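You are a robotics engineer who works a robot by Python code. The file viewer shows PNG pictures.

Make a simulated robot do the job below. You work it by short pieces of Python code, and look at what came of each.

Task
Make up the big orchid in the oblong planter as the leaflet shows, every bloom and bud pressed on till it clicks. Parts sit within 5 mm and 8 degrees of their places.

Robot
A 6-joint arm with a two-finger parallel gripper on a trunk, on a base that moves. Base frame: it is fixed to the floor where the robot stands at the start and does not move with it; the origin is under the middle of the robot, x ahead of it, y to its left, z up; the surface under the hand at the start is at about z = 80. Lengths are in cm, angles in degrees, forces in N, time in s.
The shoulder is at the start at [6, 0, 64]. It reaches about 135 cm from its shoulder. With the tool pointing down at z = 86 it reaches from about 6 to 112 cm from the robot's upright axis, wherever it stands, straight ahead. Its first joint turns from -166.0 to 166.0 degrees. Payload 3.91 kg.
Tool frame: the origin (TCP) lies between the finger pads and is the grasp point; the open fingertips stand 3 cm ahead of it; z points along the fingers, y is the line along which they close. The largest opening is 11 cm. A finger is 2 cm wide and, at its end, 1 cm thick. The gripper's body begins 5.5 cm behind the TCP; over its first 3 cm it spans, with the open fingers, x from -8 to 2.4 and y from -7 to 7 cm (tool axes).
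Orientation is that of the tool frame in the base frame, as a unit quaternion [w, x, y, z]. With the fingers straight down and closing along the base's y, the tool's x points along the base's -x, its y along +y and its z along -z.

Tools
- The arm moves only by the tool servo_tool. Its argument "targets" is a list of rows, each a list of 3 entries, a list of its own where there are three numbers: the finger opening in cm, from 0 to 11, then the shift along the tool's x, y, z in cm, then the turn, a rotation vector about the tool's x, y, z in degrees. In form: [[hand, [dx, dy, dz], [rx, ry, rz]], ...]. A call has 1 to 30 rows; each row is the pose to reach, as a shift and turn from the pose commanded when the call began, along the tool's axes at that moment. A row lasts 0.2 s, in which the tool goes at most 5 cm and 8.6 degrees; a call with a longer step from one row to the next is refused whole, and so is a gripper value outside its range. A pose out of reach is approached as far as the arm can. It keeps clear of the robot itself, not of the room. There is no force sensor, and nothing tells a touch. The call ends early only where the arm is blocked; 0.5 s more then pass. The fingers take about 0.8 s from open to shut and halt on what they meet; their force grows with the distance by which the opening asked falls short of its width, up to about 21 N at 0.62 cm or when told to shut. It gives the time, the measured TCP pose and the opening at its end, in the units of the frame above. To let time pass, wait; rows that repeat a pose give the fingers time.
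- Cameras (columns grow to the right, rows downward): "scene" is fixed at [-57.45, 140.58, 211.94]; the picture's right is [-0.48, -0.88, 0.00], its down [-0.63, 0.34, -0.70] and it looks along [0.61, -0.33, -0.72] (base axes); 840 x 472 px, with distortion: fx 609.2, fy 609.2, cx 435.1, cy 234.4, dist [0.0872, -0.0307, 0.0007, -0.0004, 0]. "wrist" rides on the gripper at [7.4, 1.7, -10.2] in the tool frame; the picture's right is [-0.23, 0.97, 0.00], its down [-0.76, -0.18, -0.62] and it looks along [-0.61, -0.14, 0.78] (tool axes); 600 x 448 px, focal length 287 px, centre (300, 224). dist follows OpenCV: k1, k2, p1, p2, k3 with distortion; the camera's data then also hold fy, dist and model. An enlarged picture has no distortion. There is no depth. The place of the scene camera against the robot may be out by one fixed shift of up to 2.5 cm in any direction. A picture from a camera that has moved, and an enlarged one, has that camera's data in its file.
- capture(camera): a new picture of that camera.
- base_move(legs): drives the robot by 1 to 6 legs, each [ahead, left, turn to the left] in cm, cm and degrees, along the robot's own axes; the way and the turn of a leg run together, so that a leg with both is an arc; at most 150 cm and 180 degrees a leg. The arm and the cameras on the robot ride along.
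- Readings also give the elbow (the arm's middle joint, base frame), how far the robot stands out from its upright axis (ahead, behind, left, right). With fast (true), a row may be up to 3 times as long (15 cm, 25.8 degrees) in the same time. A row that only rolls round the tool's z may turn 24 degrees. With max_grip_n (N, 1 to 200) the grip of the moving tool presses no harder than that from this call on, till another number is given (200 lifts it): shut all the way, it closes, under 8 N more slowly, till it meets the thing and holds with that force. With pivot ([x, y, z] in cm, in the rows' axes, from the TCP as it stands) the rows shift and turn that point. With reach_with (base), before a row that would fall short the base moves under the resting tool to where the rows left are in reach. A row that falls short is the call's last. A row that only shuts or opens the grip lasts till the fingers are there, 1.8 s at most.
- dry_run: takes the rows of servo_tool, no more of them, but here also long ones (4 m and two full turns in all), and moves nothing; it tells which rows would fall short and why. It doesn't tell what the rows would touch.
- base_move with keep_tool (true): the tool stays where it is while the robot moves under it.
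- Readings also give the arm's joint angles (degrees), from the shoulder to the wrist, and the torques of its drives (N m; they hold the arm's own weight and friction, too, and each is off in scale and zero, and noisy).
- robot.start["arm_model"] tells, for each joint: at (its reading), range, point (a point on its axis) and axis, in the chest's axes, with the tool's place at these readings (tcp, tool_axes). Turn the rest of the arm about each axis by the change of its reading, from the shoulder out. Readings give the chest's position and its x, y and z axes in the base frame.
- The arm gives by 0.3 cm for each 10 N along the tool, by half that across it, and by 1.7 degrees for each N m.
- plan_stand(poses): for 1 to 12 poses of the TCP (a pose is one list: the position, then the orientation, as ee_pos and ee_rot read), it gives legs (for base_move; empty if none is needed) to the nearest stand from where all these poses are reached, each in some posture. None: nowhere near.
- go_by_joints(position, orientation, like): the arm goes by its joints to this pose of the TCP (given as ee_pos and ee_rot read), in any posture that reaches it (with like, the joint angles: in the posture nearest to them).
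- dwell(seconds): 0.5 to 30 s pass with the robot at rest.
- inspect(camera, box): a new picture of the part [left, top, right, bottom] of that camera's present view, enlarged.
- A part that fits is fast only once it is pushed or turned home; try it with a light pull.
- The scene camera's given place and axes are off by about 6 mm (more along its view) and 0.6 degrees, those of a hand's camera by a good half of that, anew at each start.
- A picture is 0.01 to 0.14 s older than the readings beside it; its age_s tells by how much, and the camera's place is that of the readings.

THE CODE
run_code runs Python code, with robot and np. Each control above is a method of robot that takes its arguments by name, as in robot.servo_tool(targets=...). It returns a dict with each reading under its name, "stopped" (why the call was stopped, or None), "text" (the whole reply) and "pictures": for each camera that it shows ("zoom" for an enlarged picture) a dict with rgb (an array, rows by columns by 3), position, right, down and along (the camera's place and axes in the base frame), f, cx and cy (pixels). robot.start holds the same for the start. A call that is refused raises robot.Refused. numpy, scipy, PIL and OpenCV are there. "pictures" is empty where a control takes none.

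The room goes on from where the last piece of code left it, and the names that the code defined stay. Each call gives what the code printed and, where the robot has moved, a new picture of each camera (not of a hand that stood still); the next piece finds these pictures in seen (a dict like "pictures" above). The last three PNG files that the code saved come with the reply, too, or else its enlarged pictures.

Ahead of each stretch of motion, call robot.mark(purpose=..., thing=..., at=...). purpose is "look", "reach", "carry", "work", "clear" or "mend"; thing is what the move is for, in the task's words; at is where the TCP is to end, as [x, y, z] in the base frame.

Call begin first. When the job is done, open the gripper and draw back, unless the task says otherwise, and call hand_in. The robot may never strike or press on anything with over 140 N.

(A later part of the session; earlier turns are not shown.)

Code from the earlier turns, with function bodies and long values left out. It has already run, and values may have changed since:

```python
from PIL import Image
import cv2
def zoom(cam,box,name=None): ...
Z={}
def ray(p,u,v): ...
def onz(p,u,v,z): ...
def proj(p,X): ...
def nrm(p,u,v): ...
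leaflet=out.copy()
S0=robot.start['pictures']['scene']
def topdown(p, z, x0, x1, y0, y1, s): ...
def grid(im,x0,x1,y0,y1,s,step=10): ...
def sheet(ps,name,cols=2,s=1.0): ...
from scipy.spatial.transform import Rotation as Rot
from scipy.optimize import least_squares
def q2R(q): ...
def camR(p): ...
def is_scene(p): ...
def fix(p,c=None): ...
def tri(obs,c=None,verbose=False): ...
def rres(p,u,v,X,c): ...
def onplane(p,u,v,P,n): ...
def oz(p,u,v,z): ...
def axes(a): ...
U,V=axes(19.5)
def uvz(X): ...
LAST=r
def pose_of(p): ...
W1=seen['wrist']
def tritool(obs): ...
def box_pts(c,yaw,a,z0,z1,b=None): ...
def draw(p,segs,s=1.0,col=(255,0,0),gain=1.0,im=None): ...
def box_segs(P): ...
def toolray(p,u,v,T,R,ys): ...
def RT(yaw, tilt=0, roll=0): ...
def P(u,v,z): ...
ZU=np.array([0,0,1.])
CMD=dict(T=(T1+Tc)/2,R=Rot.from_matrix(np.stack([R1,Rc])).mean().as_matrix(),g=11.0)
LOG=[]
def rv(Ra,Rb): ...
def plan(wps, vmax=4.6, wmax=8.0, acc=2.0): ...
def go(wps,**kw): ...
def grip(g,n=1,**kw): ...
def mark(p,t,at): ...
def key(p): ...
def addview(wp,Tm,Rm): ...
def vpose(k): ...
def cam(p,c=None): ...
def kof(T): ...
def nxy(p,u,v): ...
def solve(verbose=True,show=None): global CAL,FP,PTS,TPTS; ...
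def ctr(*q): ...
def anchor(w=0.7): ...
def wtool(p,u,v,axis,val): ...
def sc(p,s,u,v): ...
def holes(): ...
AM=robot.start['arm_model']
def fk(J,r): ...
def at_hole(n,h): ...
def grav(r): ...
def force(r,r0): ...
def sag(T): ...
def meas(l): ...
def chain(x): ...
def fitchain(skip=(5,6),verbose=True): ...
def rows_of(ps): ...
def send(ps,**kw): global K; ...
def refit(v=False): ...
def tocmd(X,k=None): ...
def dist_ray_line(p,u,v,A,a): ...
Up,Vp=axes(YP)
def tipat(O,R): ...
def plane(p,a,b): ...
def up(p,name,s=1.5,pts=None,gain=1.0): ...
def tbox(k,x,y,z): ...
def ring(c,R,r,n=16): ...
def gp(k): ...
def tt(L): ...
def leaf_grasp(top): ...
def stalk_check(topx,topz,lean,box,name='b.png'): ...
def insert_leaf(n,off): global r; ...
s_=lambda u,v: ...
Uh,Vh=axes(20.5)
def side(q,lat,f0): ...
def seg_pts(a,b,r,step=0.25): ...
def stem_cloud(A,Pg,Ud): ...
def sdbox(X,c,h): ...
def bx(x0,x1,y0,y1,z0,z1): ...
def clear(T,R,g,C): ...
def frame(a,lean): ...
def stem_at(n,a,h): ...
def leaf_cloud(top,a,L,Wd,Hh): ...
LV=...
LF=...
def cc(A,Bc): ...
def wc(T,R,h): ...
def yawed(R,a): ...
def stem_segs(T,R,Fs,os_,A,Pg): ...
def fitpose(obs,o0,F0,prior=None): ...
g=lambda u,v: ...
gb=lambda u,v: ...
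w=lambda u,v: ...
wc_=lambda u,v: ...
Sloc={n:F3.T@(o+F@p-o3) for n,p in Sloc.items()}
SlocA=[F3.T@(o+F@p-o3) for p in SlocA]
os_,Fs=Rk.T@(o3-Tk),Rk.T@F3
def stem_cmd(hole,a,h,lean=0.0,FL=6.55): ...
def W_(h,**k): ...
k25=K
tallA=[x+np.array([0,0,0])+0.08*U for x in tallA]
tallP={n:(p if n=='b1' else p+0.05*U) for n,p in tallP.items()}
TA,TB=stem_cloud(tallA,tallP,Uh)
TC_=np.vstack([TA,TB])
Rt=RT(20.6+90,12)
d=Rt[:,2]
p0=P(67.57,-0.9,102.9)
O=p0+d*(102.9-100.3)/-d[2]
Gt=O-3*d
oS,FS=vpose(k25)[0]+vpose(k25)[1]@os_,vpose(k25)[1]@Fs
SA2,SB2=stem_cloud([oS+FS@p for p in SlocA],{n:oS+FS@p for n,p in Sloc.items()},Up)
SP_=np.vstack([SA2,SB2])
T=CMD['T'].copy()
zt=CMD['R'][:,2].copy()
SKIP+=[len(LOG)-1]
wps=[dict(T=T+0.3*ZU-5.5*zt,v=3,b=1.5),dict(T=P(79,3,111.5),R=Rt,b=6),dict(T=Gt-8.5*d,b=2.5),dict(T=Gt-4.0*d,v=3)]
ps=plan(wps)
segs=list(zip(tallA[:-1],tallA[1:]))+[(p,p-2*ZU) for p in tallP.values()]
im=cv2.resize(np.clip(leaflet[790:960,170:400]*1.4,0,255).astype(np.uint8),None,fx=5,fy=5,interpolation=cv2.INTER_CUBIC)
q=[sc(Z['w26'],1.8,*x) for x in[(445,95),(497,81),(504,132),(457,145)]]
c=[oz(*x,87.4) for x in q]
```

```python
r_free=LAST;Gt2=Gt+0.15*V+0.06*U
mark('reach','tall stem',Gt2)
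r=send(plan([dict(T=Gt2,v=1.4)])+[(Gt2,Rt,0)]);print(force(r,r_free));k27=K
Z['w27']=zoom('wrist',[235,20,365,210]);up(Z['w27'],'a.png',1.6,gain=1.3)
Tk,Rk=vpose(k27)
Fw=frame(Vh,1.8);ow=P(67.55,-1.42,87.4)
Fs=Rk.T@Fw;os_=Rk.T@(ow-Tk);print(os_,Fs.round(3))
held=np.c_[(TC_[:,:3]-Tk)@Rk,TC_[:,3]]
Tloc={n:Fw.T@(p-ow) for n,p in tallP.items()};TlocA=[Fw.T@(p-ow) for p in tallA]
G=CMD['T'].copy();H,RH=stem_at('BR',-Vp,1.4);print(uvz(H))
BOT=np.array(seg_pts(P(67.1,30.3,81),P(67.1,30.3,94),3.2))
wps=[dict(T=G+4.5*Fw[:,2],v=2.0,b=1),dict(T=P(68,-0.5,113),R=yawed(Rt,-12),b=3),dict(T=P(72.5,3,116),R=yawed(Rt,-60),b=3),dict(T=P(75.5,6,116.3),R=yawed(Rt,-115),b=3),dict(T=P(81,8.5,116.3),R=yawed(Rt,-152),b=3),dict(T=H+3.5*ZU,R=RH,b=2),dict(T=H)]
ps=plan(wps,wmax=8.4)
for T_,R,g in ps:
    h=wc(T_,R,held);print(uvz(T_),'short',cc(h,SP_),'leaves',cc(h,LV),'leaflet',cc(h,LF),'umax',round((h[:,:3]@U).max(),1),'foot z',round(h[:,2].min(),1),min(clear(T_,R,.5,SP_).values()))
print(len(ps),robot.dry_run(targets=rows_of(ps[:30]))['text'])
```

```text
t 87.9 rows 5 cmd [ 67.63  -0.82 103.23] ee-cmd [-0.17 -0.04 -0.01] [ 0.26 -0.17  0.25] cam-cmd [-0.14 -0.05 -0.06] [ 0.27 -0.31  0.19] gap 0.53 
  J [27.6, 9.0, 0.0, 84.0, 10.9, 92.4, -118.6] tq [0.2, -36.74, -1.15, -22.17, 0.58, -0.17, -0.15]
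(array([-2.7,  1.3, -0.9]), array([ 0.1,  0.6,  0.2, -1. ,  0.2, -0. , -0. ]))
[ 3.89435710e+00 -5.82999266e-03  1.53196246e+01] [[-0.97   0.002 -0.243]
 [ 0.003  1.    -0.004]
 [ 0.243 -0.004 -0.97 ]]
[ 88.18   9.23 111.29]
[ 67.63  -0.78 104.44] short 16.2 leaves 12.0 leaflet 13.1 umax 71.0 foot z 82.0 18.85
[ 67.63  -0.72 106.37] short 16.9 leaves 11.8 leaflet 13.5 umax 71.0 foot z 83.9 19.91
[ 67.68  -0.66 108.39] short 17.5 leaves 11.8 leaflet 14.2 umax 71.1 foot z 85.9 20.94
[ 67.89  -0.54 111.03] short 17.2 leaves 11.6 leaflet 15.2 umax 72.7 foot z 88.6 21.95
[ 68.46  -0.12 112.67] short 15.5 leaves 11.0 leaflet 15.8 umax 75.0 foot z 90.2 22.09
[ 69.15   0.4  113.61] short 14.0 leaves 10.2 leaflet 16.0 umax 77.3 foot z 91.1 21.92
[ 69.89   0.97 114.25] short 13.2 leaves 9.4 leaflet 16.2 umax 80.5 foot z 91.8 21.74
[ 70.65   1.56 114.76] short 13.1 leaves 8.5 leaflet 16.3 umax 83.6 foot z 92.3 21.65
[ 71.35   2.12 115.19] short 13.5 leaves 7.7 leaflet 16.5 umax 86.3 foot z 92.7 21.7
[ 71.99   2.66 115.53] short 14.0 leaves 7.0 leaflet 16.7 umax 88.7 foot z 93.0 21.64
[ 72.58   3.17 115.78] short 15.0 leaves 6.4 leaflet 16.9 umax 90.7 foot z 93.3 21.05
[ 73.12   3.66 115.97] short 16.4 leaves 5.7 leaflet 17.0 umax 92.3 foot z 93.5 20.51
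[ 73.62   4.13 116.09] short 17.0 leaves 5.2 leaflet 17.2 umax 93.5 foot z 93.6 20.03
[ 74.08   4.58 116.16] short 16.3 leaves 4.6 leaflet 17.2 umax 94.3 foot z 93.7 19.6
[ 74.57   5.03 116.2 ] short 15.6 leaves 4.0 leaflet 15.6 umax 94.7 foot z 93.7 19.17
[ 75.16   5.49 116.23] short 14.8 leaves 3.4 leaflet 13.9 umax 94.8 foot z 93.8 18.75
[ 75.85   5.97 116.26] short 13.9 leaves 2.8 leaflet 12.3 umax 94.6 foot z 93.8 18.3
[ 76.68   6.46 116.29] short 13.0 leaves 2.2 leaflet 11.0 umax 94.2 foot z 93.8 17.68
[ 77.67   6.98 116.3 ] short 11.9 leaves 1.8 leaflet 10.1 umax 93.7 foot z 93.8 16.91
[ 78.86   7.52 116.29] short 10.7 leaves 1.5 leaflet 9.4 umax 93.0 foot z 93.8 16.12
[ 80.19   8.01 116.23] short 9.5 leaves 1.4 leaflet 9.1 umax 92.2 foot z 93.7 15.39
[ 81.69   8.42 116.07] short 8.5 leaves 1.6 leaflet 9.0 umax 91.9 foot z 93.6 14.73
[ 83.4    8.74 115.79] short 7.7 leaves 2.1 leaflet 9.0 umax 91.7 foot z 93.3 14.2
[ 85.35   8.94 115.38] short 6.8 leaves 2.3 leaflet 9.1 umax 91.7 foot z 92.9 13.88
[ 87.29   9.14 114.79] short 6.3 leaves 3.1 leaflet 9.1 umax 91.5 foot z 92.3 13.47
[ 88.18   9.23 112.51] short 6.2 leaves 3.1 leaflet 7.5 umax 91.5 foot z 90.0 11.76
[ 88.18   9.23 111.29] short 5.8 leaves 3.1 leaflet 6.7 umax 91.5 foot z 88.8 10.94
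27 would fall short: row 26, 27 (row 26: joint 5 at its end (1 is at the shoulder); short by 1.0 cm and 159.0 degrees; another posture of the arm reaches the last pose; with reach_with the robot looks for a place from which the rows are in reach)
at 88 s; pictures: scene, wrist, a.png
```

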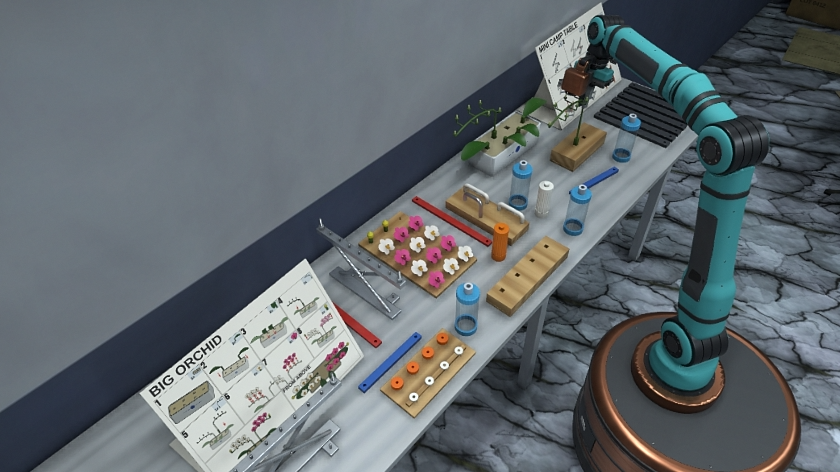

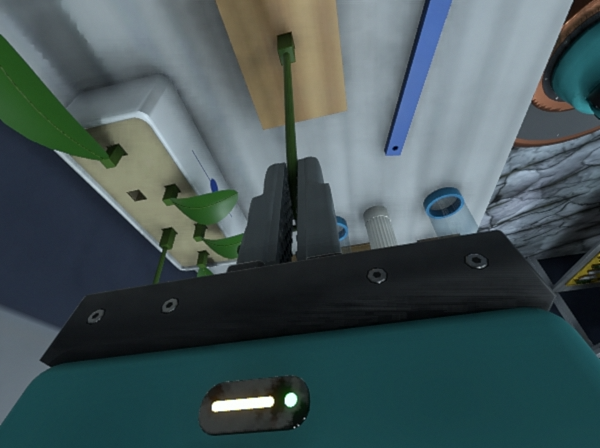

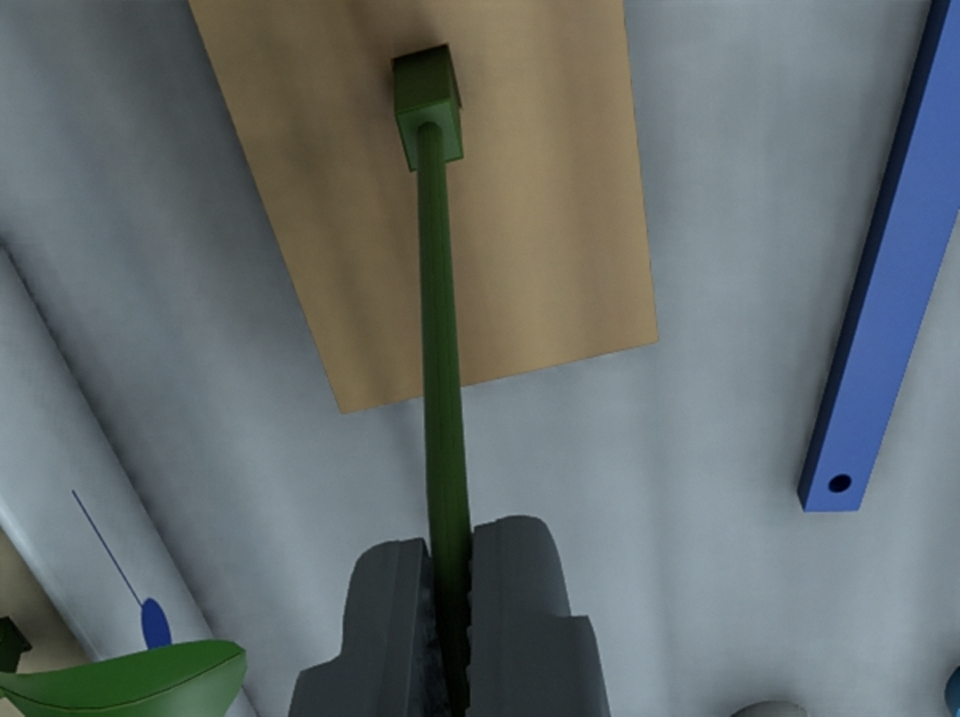

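```python
def fkT(J,r):
    C=np.array(r['chest axes']).T;c=np.array(r['chest position']);Rm=np.eye(3);t=np.zeros(3)
    for i in range(7):
        if i==2: continue
        p=Rm@np.array(AM['point'][i])+t;a=Rm@np.array(AM['axis'][i])
        Q=Rot.from_rotvec(a/np.linalg.norm(a)*np.radians(J[i]-AM['at'][i])).as_matrix();Rm=Q@Rm;t=Q@(t-p)+p
    return c+C@(Rm@np.array(AM['tcp'])+t),C@Rm@np.array(AM['tool_axes']).T
def ik(T,R,J0,r):
    def f(x):
        t,Q=fkT(np.insert(x,2,0),r);return np.r_[t-T,rv(Q,R)*.3]
    s=least_squares(f,np.delete(np.array(J0,float),2));return np.insert(s.x,2,0),np.linalg.norm(s.fun)
def ikpath(ps,r=None):
    r=r or LAST;J=r['joint angles'];o=[]
    for T_,R,g in ps: J,e=ik(T_,R,J,r);o.append((J,e))
    return o
print([ (int(J[3]),int(J[5])) for J,e in ikpath(ps)])
wps=[dict(T=G+4.5*Fw[:,2],v=2.0,b=1),dict(T=P(68,-0.5,112),R=yawed(Rt,-12),b=3),dict(T=P(72.5,2.5,113.8),R=yawed(Rt,-60),b=3),dict(T=P(75.5,4.2,114),R=yawed(Rt,-115),b=3),dict(T=P(81,5.0,113.8),R=yawed(Rt,-150),b=2),dict(T=P(86.6,7.2,113.2),R=yawed(RH,6),b=1.2),dict(T=H+0.9*ZU,R=RH,b=.6),dict(T=H)]
ps=plan(wps,wmax=8.4)
for (T_,R,g),(J,e) in zip(ps,ikpath(ps)):
    h=wc(T_,R,held);print(uvz(T_),'short',cc(h,SP_),'leaves',cc(h,LV),'leaflet',cc(h,LF),'umax',round((h[:,:3]@U).max(),1),'foot z',round(h[:,2].min(),1),J.round(0))
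print(len(ps),robot.dry_run(targets=rows_of(ps[:30]))['text'])
```

```text
[(82, 93), (80, 95), (77, 97), (74, 99), (73, 99), (72, 98), (71, 97), (70, 95), (70, 94), (70, 93), (70, 92), (69, 91), (69, 90), (69, 89), (69, 88), (68, 88), (68, 89), (67, 89), (65, 90), (63, 92), (61, 93), (58, 95), (55, 97), (51, 100), (46, 103), (48, 101), (50, 100)]
[ 67.63  -0.78 104.49] short 16.2 leaves 11.9 leaflet 13.1 umax 71.0 foot z 82.0 [  27.   10.    0.   82.   10.   94. -118.]
[ 67.63  -0.72 106.46] short 17.0 leaves 11.8 leaflet 13.6 umax 71.0 foot z 84.0 [  27.   10.    0.   80.   11.   96. -118.]
[ 67.7   -0.65 108.49] short 17.4 leaves 11.8 leaflet 14.2 umax 71.2 foot z 86.0 [  27.   10.    0.   78.   11.   98. -115.]
[ 67.96  -0.51 110.62] short 16.7 leaves 11.5 leaflet 15.0 umax 73.0 foot z 88.1 [  27.   10.    0.   75.   11.   99. -108.]
[ 6.8570e+01 -1.1000e-01  1.1176e+02] short 14.6 leaves 10.9 leaflet 15.4 umax 75.4 foot z 89.3 [ 27.  10.   0.  74.  12.  98. -99.]
[ 69.28   0.36 112.39] short 12.8 leaves 10.1 leaflet 15.5 umax 77.9 foot z 89.9 [ 26.  10.   0.  74.  12.  97. -90.]
[ 70.04   0.86 112.81] short 11.8 leaves 9.2 leaflet 15.5 umax 81.1 foot z 90.3 [ 25.  10.   0.  73.  12.  95. -81.]
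[ 70.8    1.36 113.11] short 11.4 leaves 8.4 leaflet 15.5 umax 84.2 foot z 90.6 [ 25.  10.   0.  73.  11.  94. -73.]
[ 71.5    1.82 113.36] short 11.9 leaves 7.6 leaflet 15.6 umax 86.9 foot z 90.9 [ 24.   9.   0.  73.  11.  92. -64.]
[ 72.15   2.23 113.55] short 12.9 leaves 6.9 leaflet 15.6 umax 89.2 foot z 91.1 [ 23.   9.   0.  73.  10.  91. -55.]
[ 72.74   2.6  113.71] short 14.2 leaves 6.2 leaflet 15.7 umax 91.2 foot z 91.2 [ 22.   9.   0.  73.   9.  90. -46.]
[ 73.28   2.93 113.81] short 15.3 leaves 5.6 leaflet 15.7 umax 92.7 foot z 91.3 [ 21.   9.   0.  73.   7.  88. -37.]
[ 73.78   3.22 113.88] short 16.6 leaves 5.0 leaflet 15.8 umax 93.8 foot z 91.4 [ 21.   9.   0.  72.   6.  87. -28.]
[ 74.25   3.48 113.91] short 17.1 leaves 4.5 leaflet 14.6 umax 94.4 foot z 91.4 [ 20.  10.   0.  72.   4.  87. -19.]
[ 74.79   3.73 113.94] short 16.5 leaves 3.9 leaflet 12.5 umax 94.8 foot z 91.5 [ 19.  10.   0.  72.   2.  86. -10.]
[ 75.44   3.97 113.95] short 15.9 leaves 3.3 leaflet 10.5 umax 94.8 foot z 91.5 [18. 10.  0. 71.  0. 86. -1.]
[ 76.23   4.2  113.95] short 15.2 leaves 2.6 leaflet 8.7 umax 94.5 foot z 91.5 [17. 11.  0. 70. -2. 87.  8.]
[ 77.19   4.42 113.93] short 14.4 leaves 1.9 leaflet 7.3 umax 94.1 foot z 91.5 [16. 12.  0. 69. -4. 87. 17.]
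[ 78.38   4.62 113.9 ] short 13.6 leaves 1.3 leaflet 6.5 umax 93.5 foot z 91.4 [15. 14.  0. 67. -5. 89. 26.]
[ 79.7    4.82 113.84] short 12.7 leaves 0.9 leaflet 6.3 umax 92.8 foot z 91.4 [15. 15.  0. 65. -7. 90. 35.]
[ 81.14   5.16 113.76] short 11.9 leaves 0.8 leaflet 6.4 umax 92.2 foot z 91.3 [14. 17.  0. 62. -9. 92. 44.]
[ 82.79   5.7  113.61] short 10.7 leaves 1.1 leaflet 6.8 umax 92.0 foot z 91.1 [ 13.  19.   0.  59. -10.  94.  53.]
[ 84.6    6.41 113.41] short 9.5 leaves 2.0 leaflet 7.2 umax 91.8 foot z 90.9 [ 11.  22.   0.  56. -12.  96.  62.]
[ 86.43   7.26 113.14] short 8.3 leaves 2.3 leaflet 7.6 umax 91.5 foot z 90.7 [ 10.  25.   0.  52. -14.  99.  71.]
[ 87.91   8.88 112.36] short 6.5 leaves 2.9 leaflet 7.4 umax 91.4 foot z 89.9 [  9.  27.   0.  50. -14. 101.  78.]
[ 88.18   9.23 111.29] short 5.8 leaves 3.1 leaflet 6.7 umax 91.5 foot z 88.8 [  9.  27.   0.  51. -14. 100.  79.]
26 would fall short: row 25, 26 (row 25: joint 5 at its end (1 is at the shoulder); short by 1.0 cm and 152.0 degrees; another posture of the arm reaches the last pose; with reach_with the robot looks for a place from which the rows are in reach)
at 88 s; pictures: scene, wrist
```

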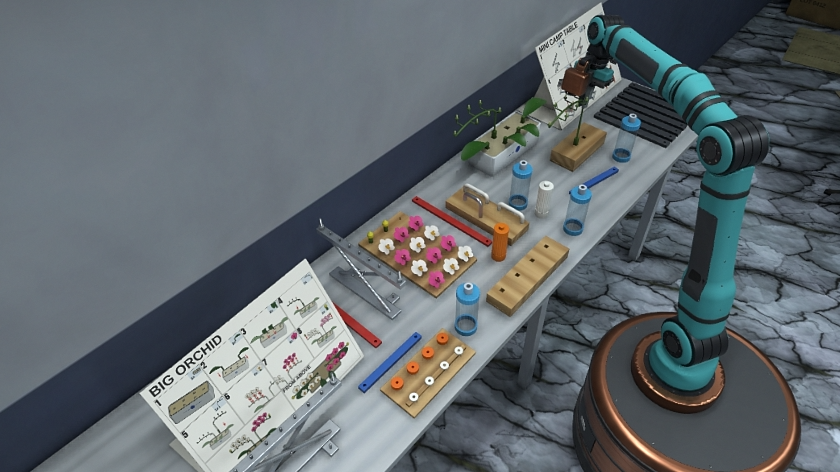

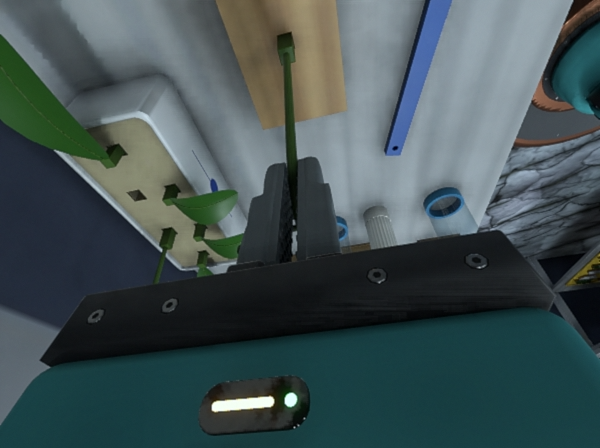

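```python
def rows_of(ps):
    o=[];prev=np.zeros(3)
    for T,R,g in ps:
        w=rv(CMD['R'],R);n=np.linalg.norm(w)
        if n>90:
            w2=w*(n-360)/n
            if np.linalg.norm(w2-prev)<np.linalg.norm(w-prev): w=w2
        prev=w;o.append([float(np.clip(g,0,11)),(CMD['R'].T@(T-CMD['T'])).tolist(),w.tolist()])
    return o
wps=[dict(T=G+4.5*Fw[:,2],v=2.0,b=1),dict(T=P(68,-0.5,113),R=yawed(Rt,-12),b=3),dict(T=P(72.5,2.5,115.5),R=yawed(Rt,-60),b=3),dict(T=P(75.5,4.5,116),R=yawed(Rt,-115),b=3),dict(T=P(81,6,116),R=yawed(Rt,-152),b=3),dict(T=H+3.2*ZU,R=RH,b=2),dict(T=H)]
ps=plan(wps,wmax=8.4)
print(min(cc(wc(T_,R,held),LV) for T_,R,g in ps))
t=robot.dry_run(targets=rows_of(ps[:30]))['text'];print(len(ps),t)
assert 'every row' in t
mark('carry','tall stem',H)
r=send(ps);k28=K
segs=stem_segs(*vpose(K),Fs,os_,TlocA,Tloc)
Z['w28']=zoom('wrist',[258,10,328,80]);sheet([draw(Z['w28'],[],1.3,gain=1.6),draw(Z['w28'],segs,1.3,gain=1.6)],'a.png')
Z['g28']=zoom('scene',[475,15,595,150]);Image.fromarray(draw(Z['g28'],segs,1.7,gain=1.4)).save('b.png')
Z['g28b']=zoom('scene',[478,100,538,140]);Image.fromarray(draw(Z['g28b'],segs,1.3,gain=1.5)).save('c.png')
```

```text
1.3
27 every row is in reach
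t 93.8 rows 27 cmd [ 88.18   9.23 111.29] ee-cmd [-0.16 -0.05 -0.09] [ 0.11 -0.15 -0.  ] cam-cmd [ 0.02  0.1  -0.07] [ 0.02 -0.03  0.  ] gap 0.53 
  J [8.8, 25.8, 0.0, 51.8, -14.2, 100.0, 79.0] tq [0.19, -53.57, -1.04, -20.81, -0.32, -0.47, -0.13]
at 94 s; pictures: scene, wrist, a.png, b.png, c.png
```

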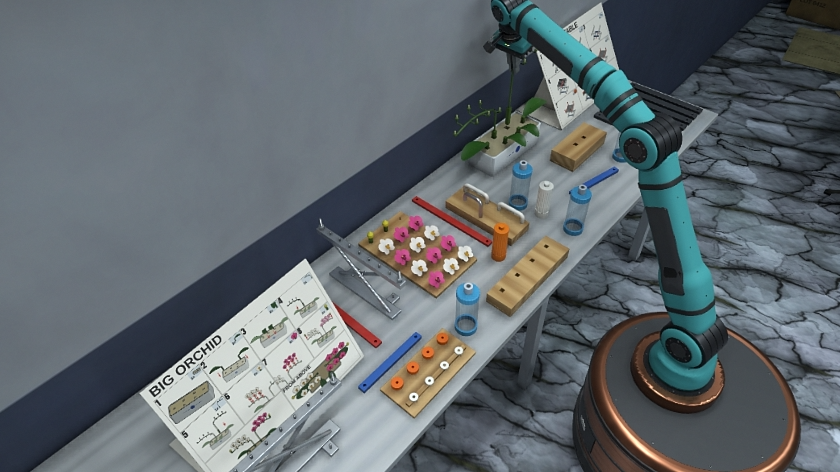

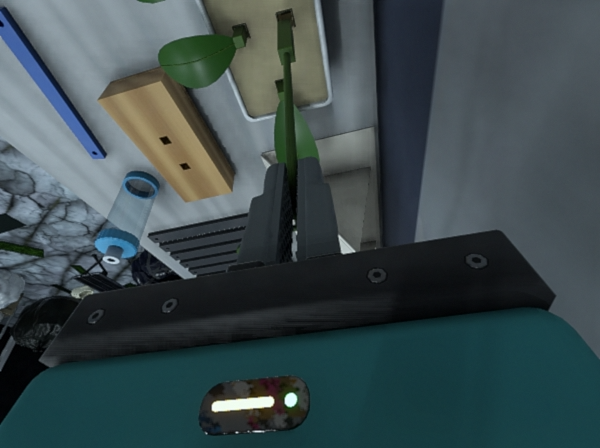

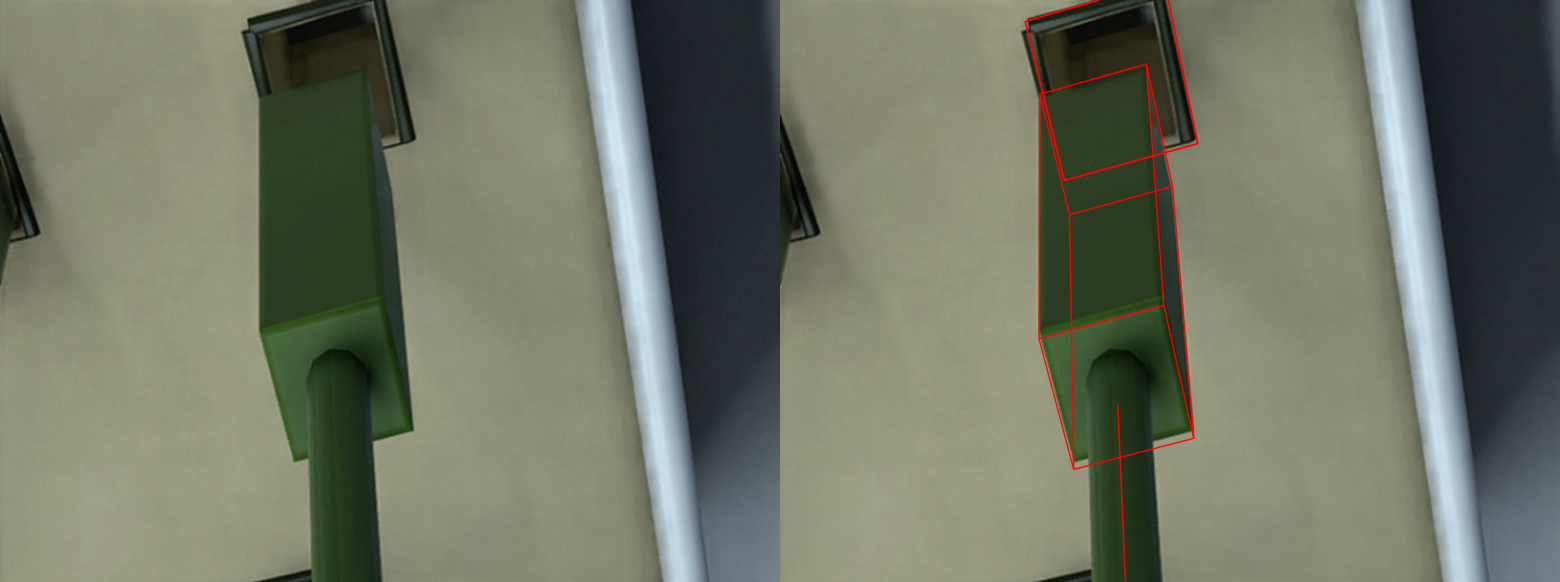

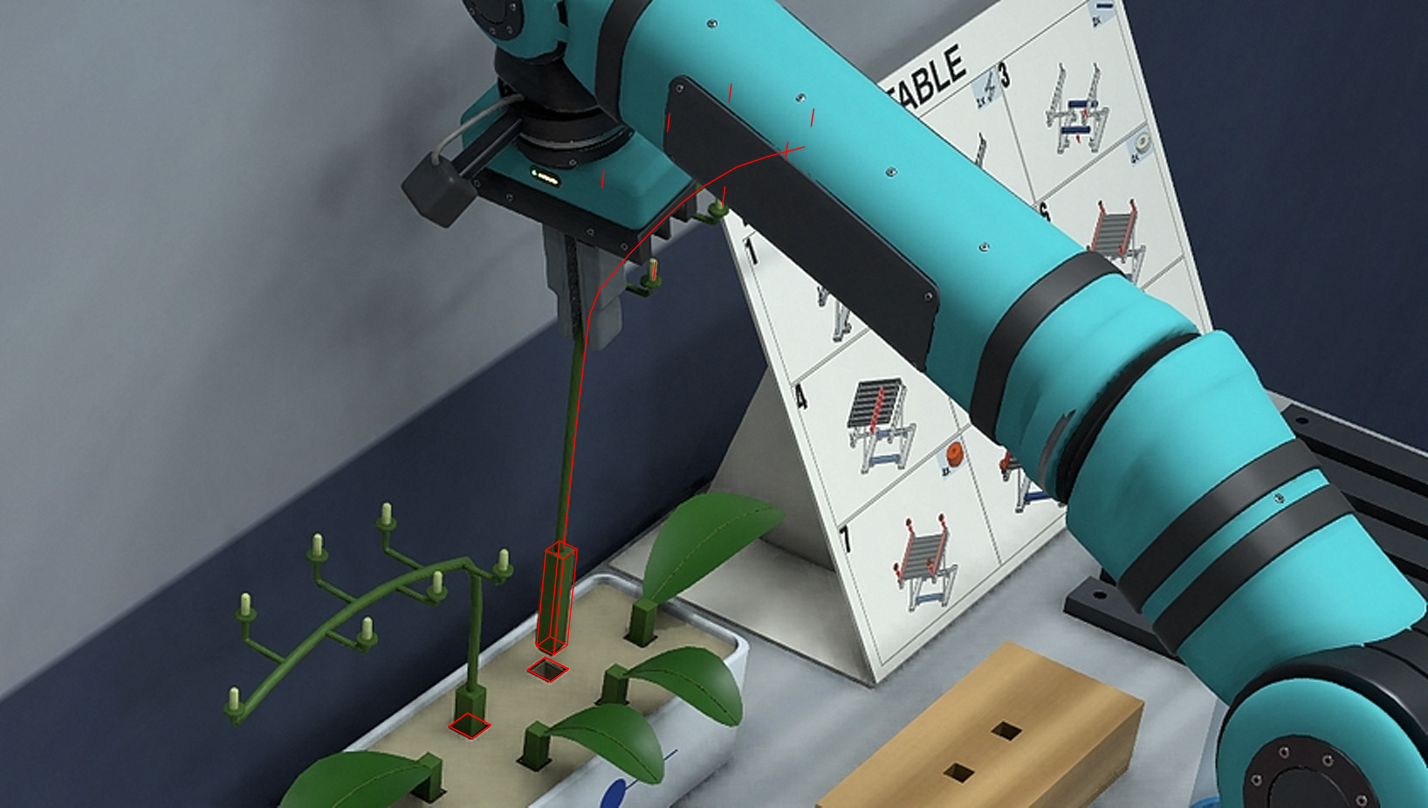

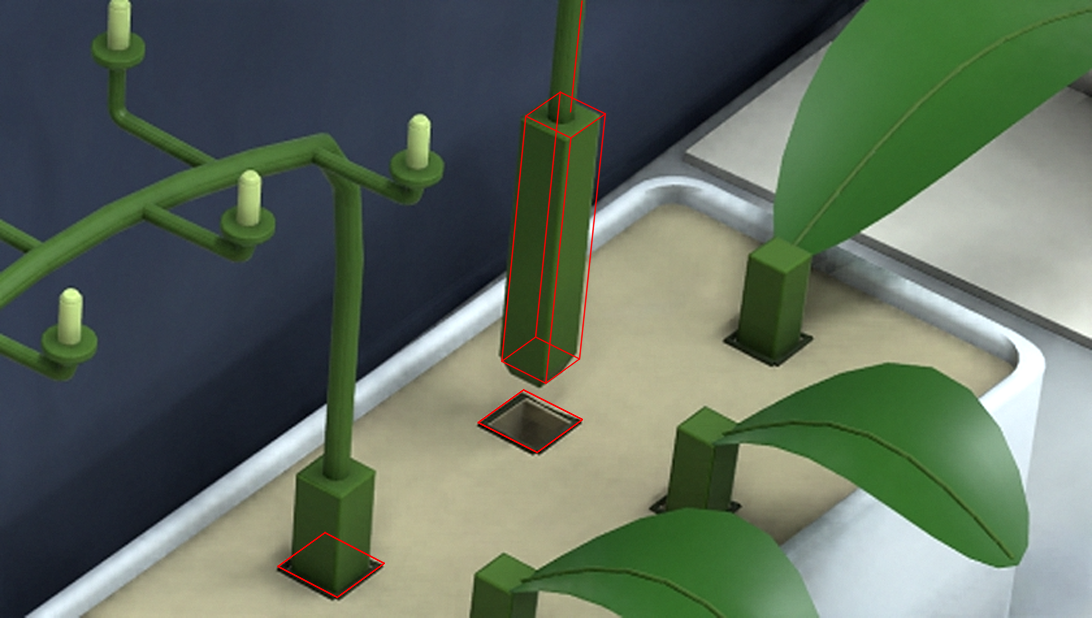

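```python
r_free=LAST;T=CMD['T'].copy()+0.05*U-0.05*V
print(cc(wc(T-5.5*ZU,CMD['R'],held),LF),clear(T-5.5*ZU,CMD['R'],1.7,SP_))
mark('carry','tall stem',T-5.4*ZU)
r=go([dict(T=T-0.8*ZU,v=0.7,b=.15),dict(T=T-2.0*ZU,v=.55),dict(T=T-5.0*ZU,v=1.2),dict(T=T-5.72*ZU,v=.5)]);SKIP.append(len(LOG)-1);print(force(r,r_free));k29=K
segs=stem_segs(*vpose(K),Fs,os_,TlocA,Tloc)
Z['w29']=zoom('wrist',[245,5,365,125]);Image.fromarray(draw(Z['w29'],segs,1.3,gain=1.3)).save('a.png')
Z['g29']=zoom('scene',[478,100,538,140]);Image.fromarray(draw(Z['g29'],segs,1.2,gain=1.4)).save('b.png')
Z['jack']=zoom('scene',[300,190,520,330]);up(Z['jack'],'c.png',1.6)
```

```text
3.7 {'finger': 8.27, 'body': 10.52, 'gopro': 18.03, 'cam': 9.77}
t 95.7 rows 8 cmd [ 88.23   9.18 105.57] ee-cmd [-0.28 -0.02  0.21] [-0.14 -0.12  0.03] cam-cmd [-0.2   0.04  0.28] [-0.15 -0.03 -0.07] gap 0.53 
  J [8.8, 24.1, 0.0, 60.2, -14.0, 93.3, 80.6] tq [-0.29, -46.55, -0.41, -18.47, -0.2, -0.33, -0.11]
(array([-2.5, -0. ,  5.8]), array([-0.5,  5.9,  0.6,  2.9,  0.1,  0.1,  0. ]))
at 96 s; pictures: scene, wrist, a.png, b.png, c.png
```

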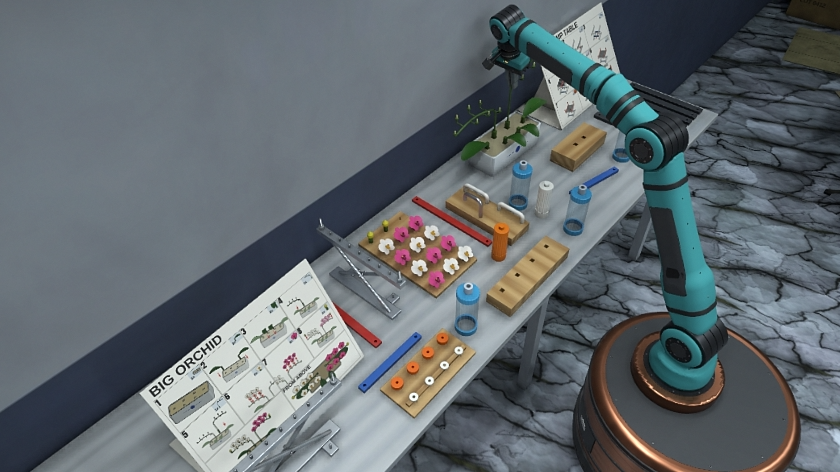

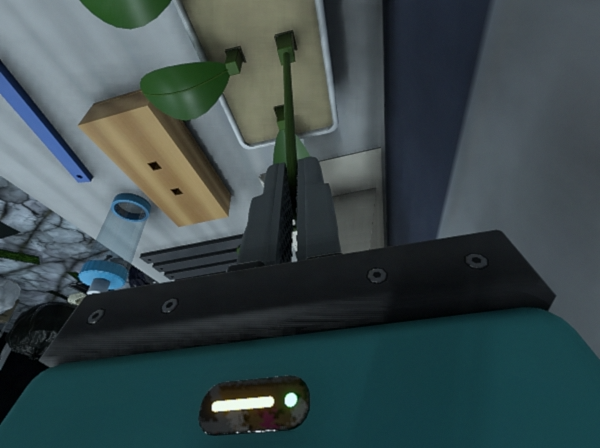

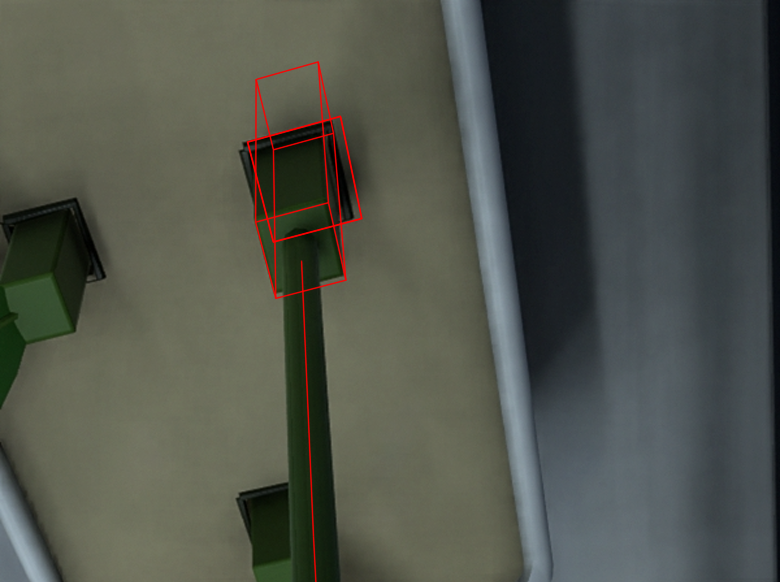

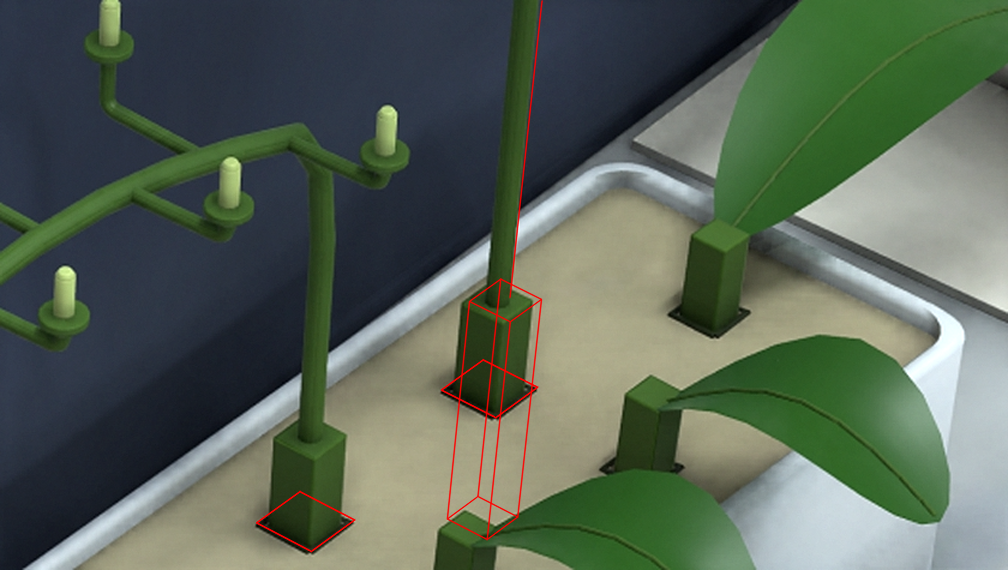

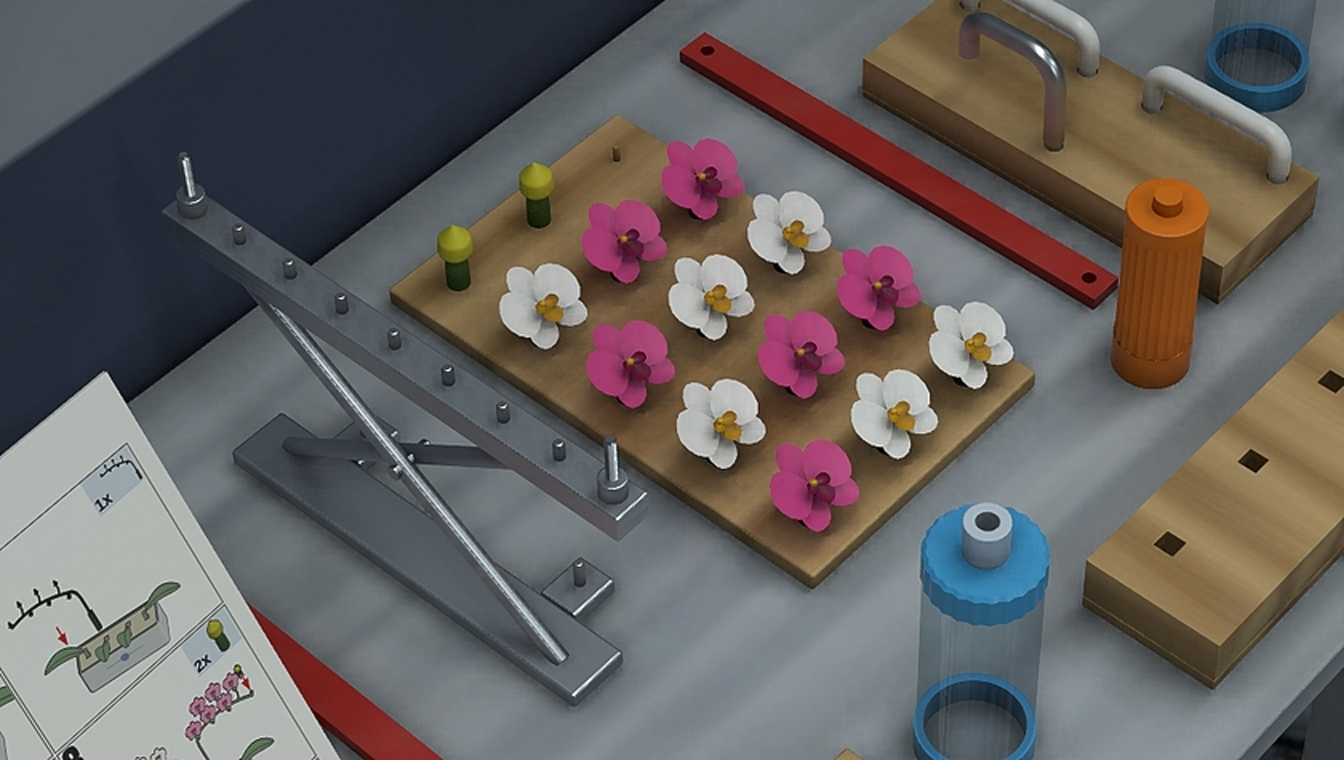

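```python
j=lambda u,v: sc(Z['jack'],1.6,u,v)
b=[oz(*j(*q),80) for q in[(573,704),(622,668),(234,467)]];print([uvz(x).tolist() for x in b]);jm=(b[0]+b[1])/2;dj=b[2]-b[0];dj/=np.linalg.norm(dj);nj=np.cross(ZU,dj)
print('bar',[uvz(onplane(*j(*q),jm,nj)).tolist() for q in[(630,505),(612,440),(184,155),(180,205),(394,345)]])
print('tray top',uvz(tri([(Z['wb1'],33,27),(Z['sb1'],579,318)],verbose=True)),[uvz(oz(*j(*q),80.8)).tolist() for q in[(1034,374),(815,575),(391,290),(618,116)]],uvz(oz(*j(812,590),80)))
print('handles',[uvz(oz(*j(*q),83.6)).tolist() for q in[(1053,146),(1088,72),(1153,107),(1278,178),(1222,268),(864,58),(1316,185)]],uvz(oz(*j(1219,302),80)))
hb_=oz(*j(1053,146),83.6);print('handle top',uvz(onplane(*j(1035,45),hb_,V)))
print('orange',uvz(tri([(W1,275,170),(Z['bl'],796,112)])),uvz(onplane(*j(1167,207),tri([(W1,275,170),(Z['bl'],796,112)]),V)))
Z['bud']=zoom('scene',[360,208,420,248]);up(Z['bud'],'a.png',1.4,gain=1.3)
Z['sb3']=zoom('scene',[412,252,462,294]);up(Z['sb3'],'b.png',1.6,gain=1.3)
```

```text
[[65.02, 88.07, 80.0], [64.76, 84.95, 80.0], [88.48, 89.08, 80.0]]
bar [[61.99, 86.38, 95.95], [62.85, 86.42, 99.75], [89.96, 87.59, 100.36], [91.03, 87.64, 96.31], [76.6, 87.01, 96.33]]
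[38.97 74.49 80.87] [0.011, 0.021]
tray top [61.6  57.21 80.87] [[61.56, 57.25, 80.8], [61.18, 74.86, 80.8], [91.03, 75.61, 80.8], [91.39, 57.79, 80.8]] [61.08 75.2  80.  ]
handles [[69.89, 45.6, 83.6], [72.17, 39.66, 83.6], [67.72, 39.48, 83.6], [59.25, 39.38, 83.6], [57.44, 46.82, 83.6], [82.26, 47.18, 83.6], [57.4, 38.44, 83.6]] [57.86 45.98 80.  ]
handle top [71.58 45.6  90.05]
orange [57.95 51.82 92.24] [58.03 51.82 91.53]
at 96 s; pictures: a.png, b.png
```

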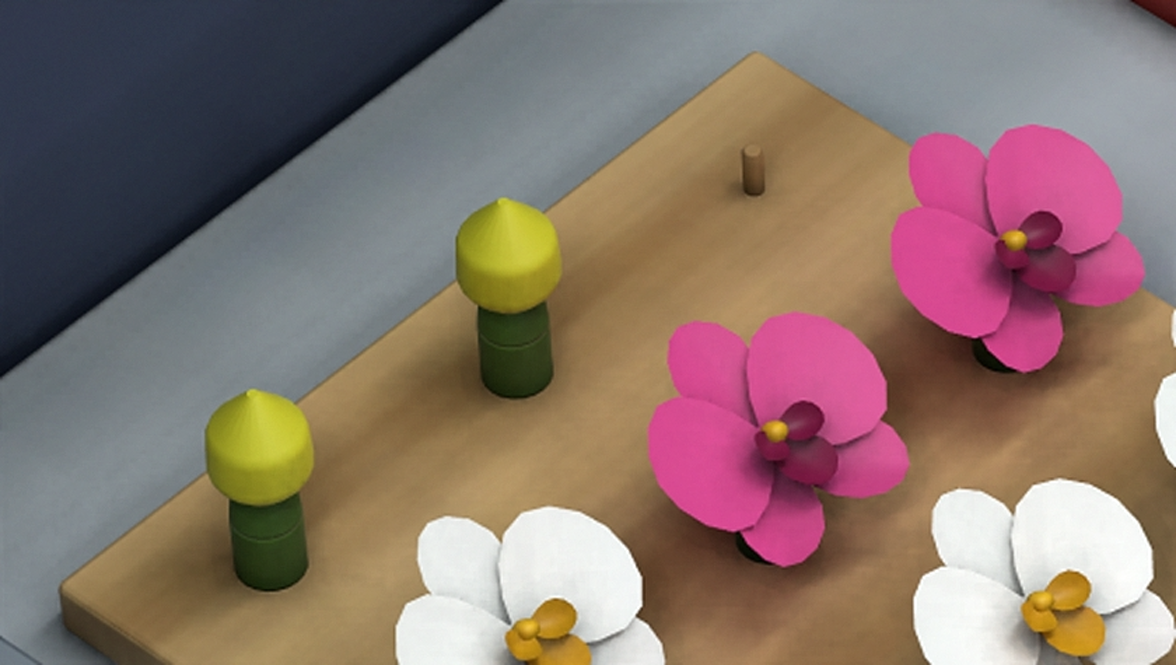

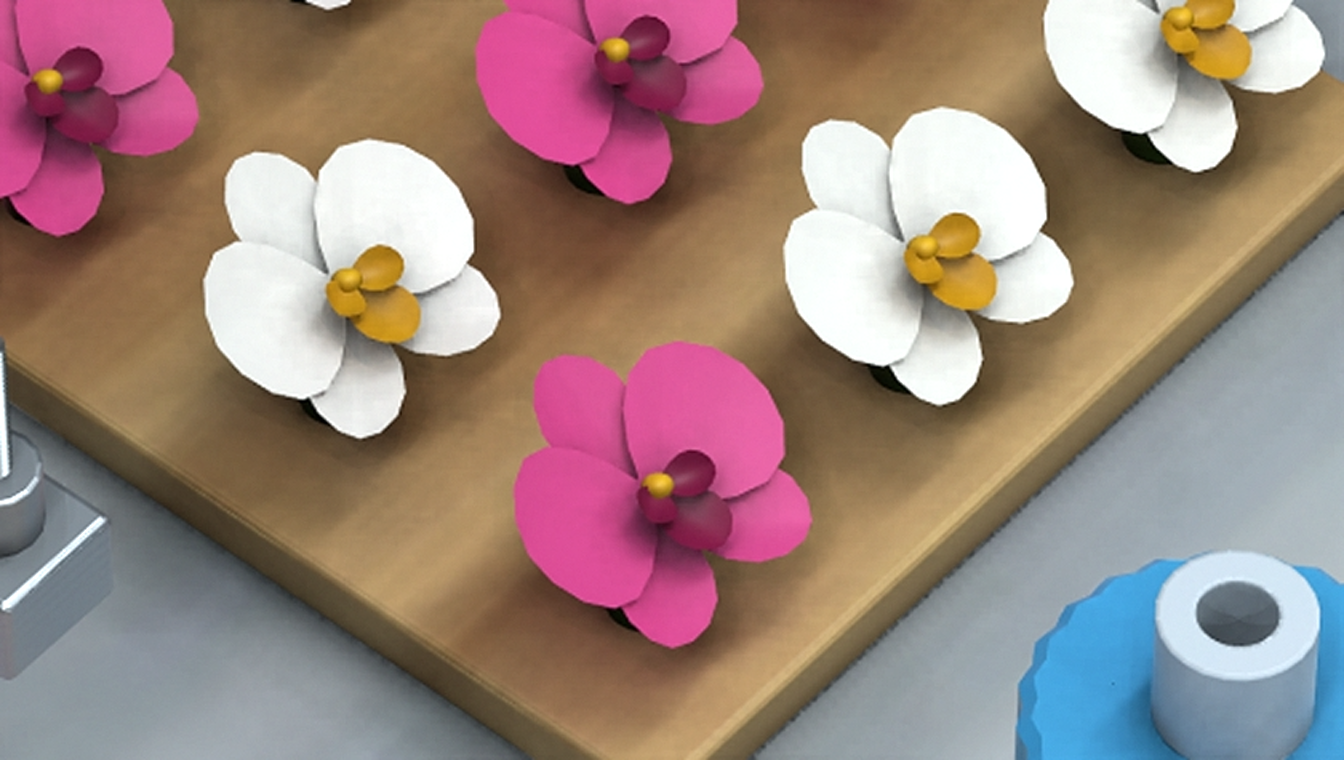

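```python
bd=lambda u,v: sc(Z['bud'],1.4,u,v);s3=lambda u,v: sc(Z['sb3'],1.6,u,v);w7=lambda u,v: sc(Z['w17b'],1.6,u,v)
ZT=80.85
pg=oz(*bd(754,189),ZT);bu1=oz(*bd(517,373),ZT);bu2=oz(*bd(270,565),ZT)
print('peg',uvz(pg),'top',uvz(onplane(*bd(753,150),pg,V)),'buds',uvz(bu1),uvz(bu2))
print('bud1 apex',uvz(onplane(*bd(502,199),bu1,V)),'bud2 apex',uvz(onplane(*bd(251,391),bu2,V)))
vd=bu1-S0['position'];vd[2]=0;vd/=np.linalg.norm(vd)
print('bud profile',[(round(float(np.linalg.norm((X-bu1)[:2])),2),round(X[2],2)) for X in[onplane(*bd(*q),bu1,vd) for q in[(457,250),(559,248),(457,275),(562,273),(478,310),(551,308),(481,373),(553,373)]]])
c13=tri([s3(657,486),w7(827,292)],verbose=True);c23=tri([s3(347,279),w7(647,548)],verbose=True);print(uvz(c13),uvz(c23),[uvz(PTS[n]).tolist() for n in('c11','c12','c21','c22','c31','c32')])
zc=83.8
print('row4',uvz(oz(*bd(1015,240),zc)),uvz(oz(*bd(775,430),zc)),uvz(oz(*bd(527,629),zc)),'33',uvz(oz(*s3(47,81),zc)))
print('calyx front edge 13',[uvz(oz(*w7(*q),ZT)).tolist() for q in[(636,180),(660,148),(700,133),(725,134)]],'12',[uvz(oz(*w7(*q),ZT)).tolist() for q in[(194,250),(215,222),(255,210),(275,211)]])
for n,a,b in [('dorsal',(805,452),(555,357)),('sepR tip',(722,168),(810,515)),('sepL tip',(945,132),(685,643)),('petR back',(700,415),(650,350)),('petL back',(915,383),(523,460)),('petR out',(631,352),(735,358)),('petR front',(712,240),(783,450))]:
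    print(n,(uvz(tri([w7(*a),s3(*b)],verbose=True))-uvz(c13)).round(2))
```

```text
peg [88.96 60.39 80.85] top [88.93 60.39 81.86] buds [88.83 66.6  80.85] [88.71 72.84 80.85]
bud1 apex [88.85 66.6  85.2 ] bud2 apex [88.7  72.84 85.22]
bud profile [(0.88, np.float64(84.05)), (0.92, np.float64(83.9)), (0.91, np.float64(83.43)), (0.94, np.float64(83.27)), (0.6, np.float64(82.52)), (0.7, np.float64(82.42)), (0.64, np.float64(80.92)), (0.64, np.float64(80.78))]
[35.76 89.47 83.87] [0.047, 0.023]
[41.56 91.64 83.89] [0.038, 0.019]
[63.57 72.4  83.87] [69.77 72.51 83.89] [[63.81, 59.97, 83.81], [63.67, 66.18, 83.8], [69.96, 60.13, 83.91], [69.89, 66.37, 83.75], [76.2, 60.3, 83.79], [76.06, 66.52, 83.79]]
row4 [82.44 60.3  83.8 ] [82.33 66.51 83.8 ] [82.18 72.74 83.8 ] 33 [75.98 72.62 83.8 ]
calyx front edge 13 [[64.25, 71.99, 80.85], [63.6, 72.06, 80.85], [63.4, 72.53, 80.85], [63.51, 72.91, 80.85]] 12 [[64.28, 65.66, 80.85], [63.69, 65.82, 80.85], [63.55, 66.37, 80.85], [63.65, 66.68, 80.85]]
[37.78 90.08 85.05] [0.008, 0.016]
dorsal [ 2.12 -0.1   1.18]
[34.59 87.42 82.98] [0.069, 0.138]
sepR tip [-1.78 -1.54 -0.89]
[33.67 90.13 82.82] [0.022, 0.044]
sepL tip [-1.74  1.32 -1.05]
[37.61 88.58 84.61] [0.029, 0.057]
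petR back [ 1.45 -1.46  0.74]
[36.7  91.23 84.55] [0.041, 0.082]
petL back [1.48 1.35 0.68]
[37.07 87.37 84.09] [0.043, 0.085]
petR out [ 0.54 -2.42  0.22]
[35.35 87.45 83.64] [0.095, 0.19]
petR front [-1.05 -1.77 -0.23]
at 96 s; pictures: none, as the robot has not moved
```

```python
print([wtool(Z['w6a'],*q,0,0.85).round(2).tolist() for q in[(480,190),(500,220),(521,315),(562,317),(590,440)]],[wtool(Z['w0e'],*q,0,0.85).round(2).tolist() for q in[(245,55),(277,100),(320,102),(375,163),(465,243)]])
Ug,Vg=axes(20.6)
SLOT={(i,j_):pg+(i-5)*6.2*Ug+(j_-1)*6.22*Vg for i in range(1,6) for j_ in range(1,4)}
for n,k in dict(c11=(1,1),c12=(1,2),c21=(2,1),c22=(2,2),c31=(3,1),c32=(3,2)).items(): print(n,uvz(PTS[n]-SLOT[k]))
print(uvz(c13-SLOT[1,3]),uvz(c23-SLOT[2,3]))
# bloom outline in its own frame (x back, y left, z up from the socket's foot)
sl=np.radians(27.5);e1=np.array([np.cos(sl),0,np.sin(sl)]);e2=np.array([0,1.,0]);e3=np.cross(e1,e2);hub=np.array([-0.05,0,2.55])
def petal(ang,r0,r1,wd,lift):
    a=np.radians(ang);d=np.cos(a)*e1+np.sin(a)*e2;n=-np.sin(a)*e1+np.cos(a)*e2;o=[]
    for t in np.linspace(0,2*np.pi,29):
        r_=(r0+r1)/2+(r1-r0)/2*np.cos(t);o.append(hub+d*r_+n*wd*np.sin(t)+e3*lift*r_/r1)
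    return np.array(o)
PET=[petal(0,0.2,2.42,.72,.5),petal(80,0.1,2.47,1.27,.5),petal(-80,0.1,2.47,1.27,.5),petal(146,.2,2.5,.74,.45),petal(-146,.2,2.5,.74,.45)]
def bloom_segs(o,F): return [(o+F@a,o+F@b) for p in PET for a,b in zip(p[:-1],p[1:])]+ring(o,F,0.65)+ring(o+F@[-.33,0,2.97],F,0.15,6)
Fg=np.stack([Ug,Vg,ZU],1)
sheet([draw(Z['wb1'],bloom_segs(SLOT[1,1],Fg),gain=1.2),draw(Z['w17b'],bloom_segs(SLOT[1,3],Fg)+bloom_segs(SLOT[2,3],Fg)),draw(Z['sb1'],bloom_segs(SLOT[1,1],Fg)),draw(Z['sb3'],bloom_segs(SLOT[1,3],Fg)+bloom_segs(SLOT[2,3],Fg))],'a.png')
```

```text
[[0.85, 2.31, 3.05], [0.85, 2.44, 2.31], [0.85, 2.43, 0.45], [0.85, 2.77, 0.29], [0.85, 2.72, -1.57]] [[0.85, 6.63, 2.33], [0.85, 6.53, 0.58], [0.85, 7.06, 0.27], [0.85, 7.03, -1.58], [0.85, 7.17, -3.46]]
c11 [-0.36  0.05  2.96]
c12 [-0.38  0.04  2.95]
c21 [-0.4   0.09  3.06]
c22 [-0.35  0.11  2.9 ]
c31 [-0.36  0.15  2.94]
c32 [-0.38  0.15  2.94]
[-0.35  0.04  3.02] [-0.35  0.04  3.04]
at 96 s; pictures: a.png
```

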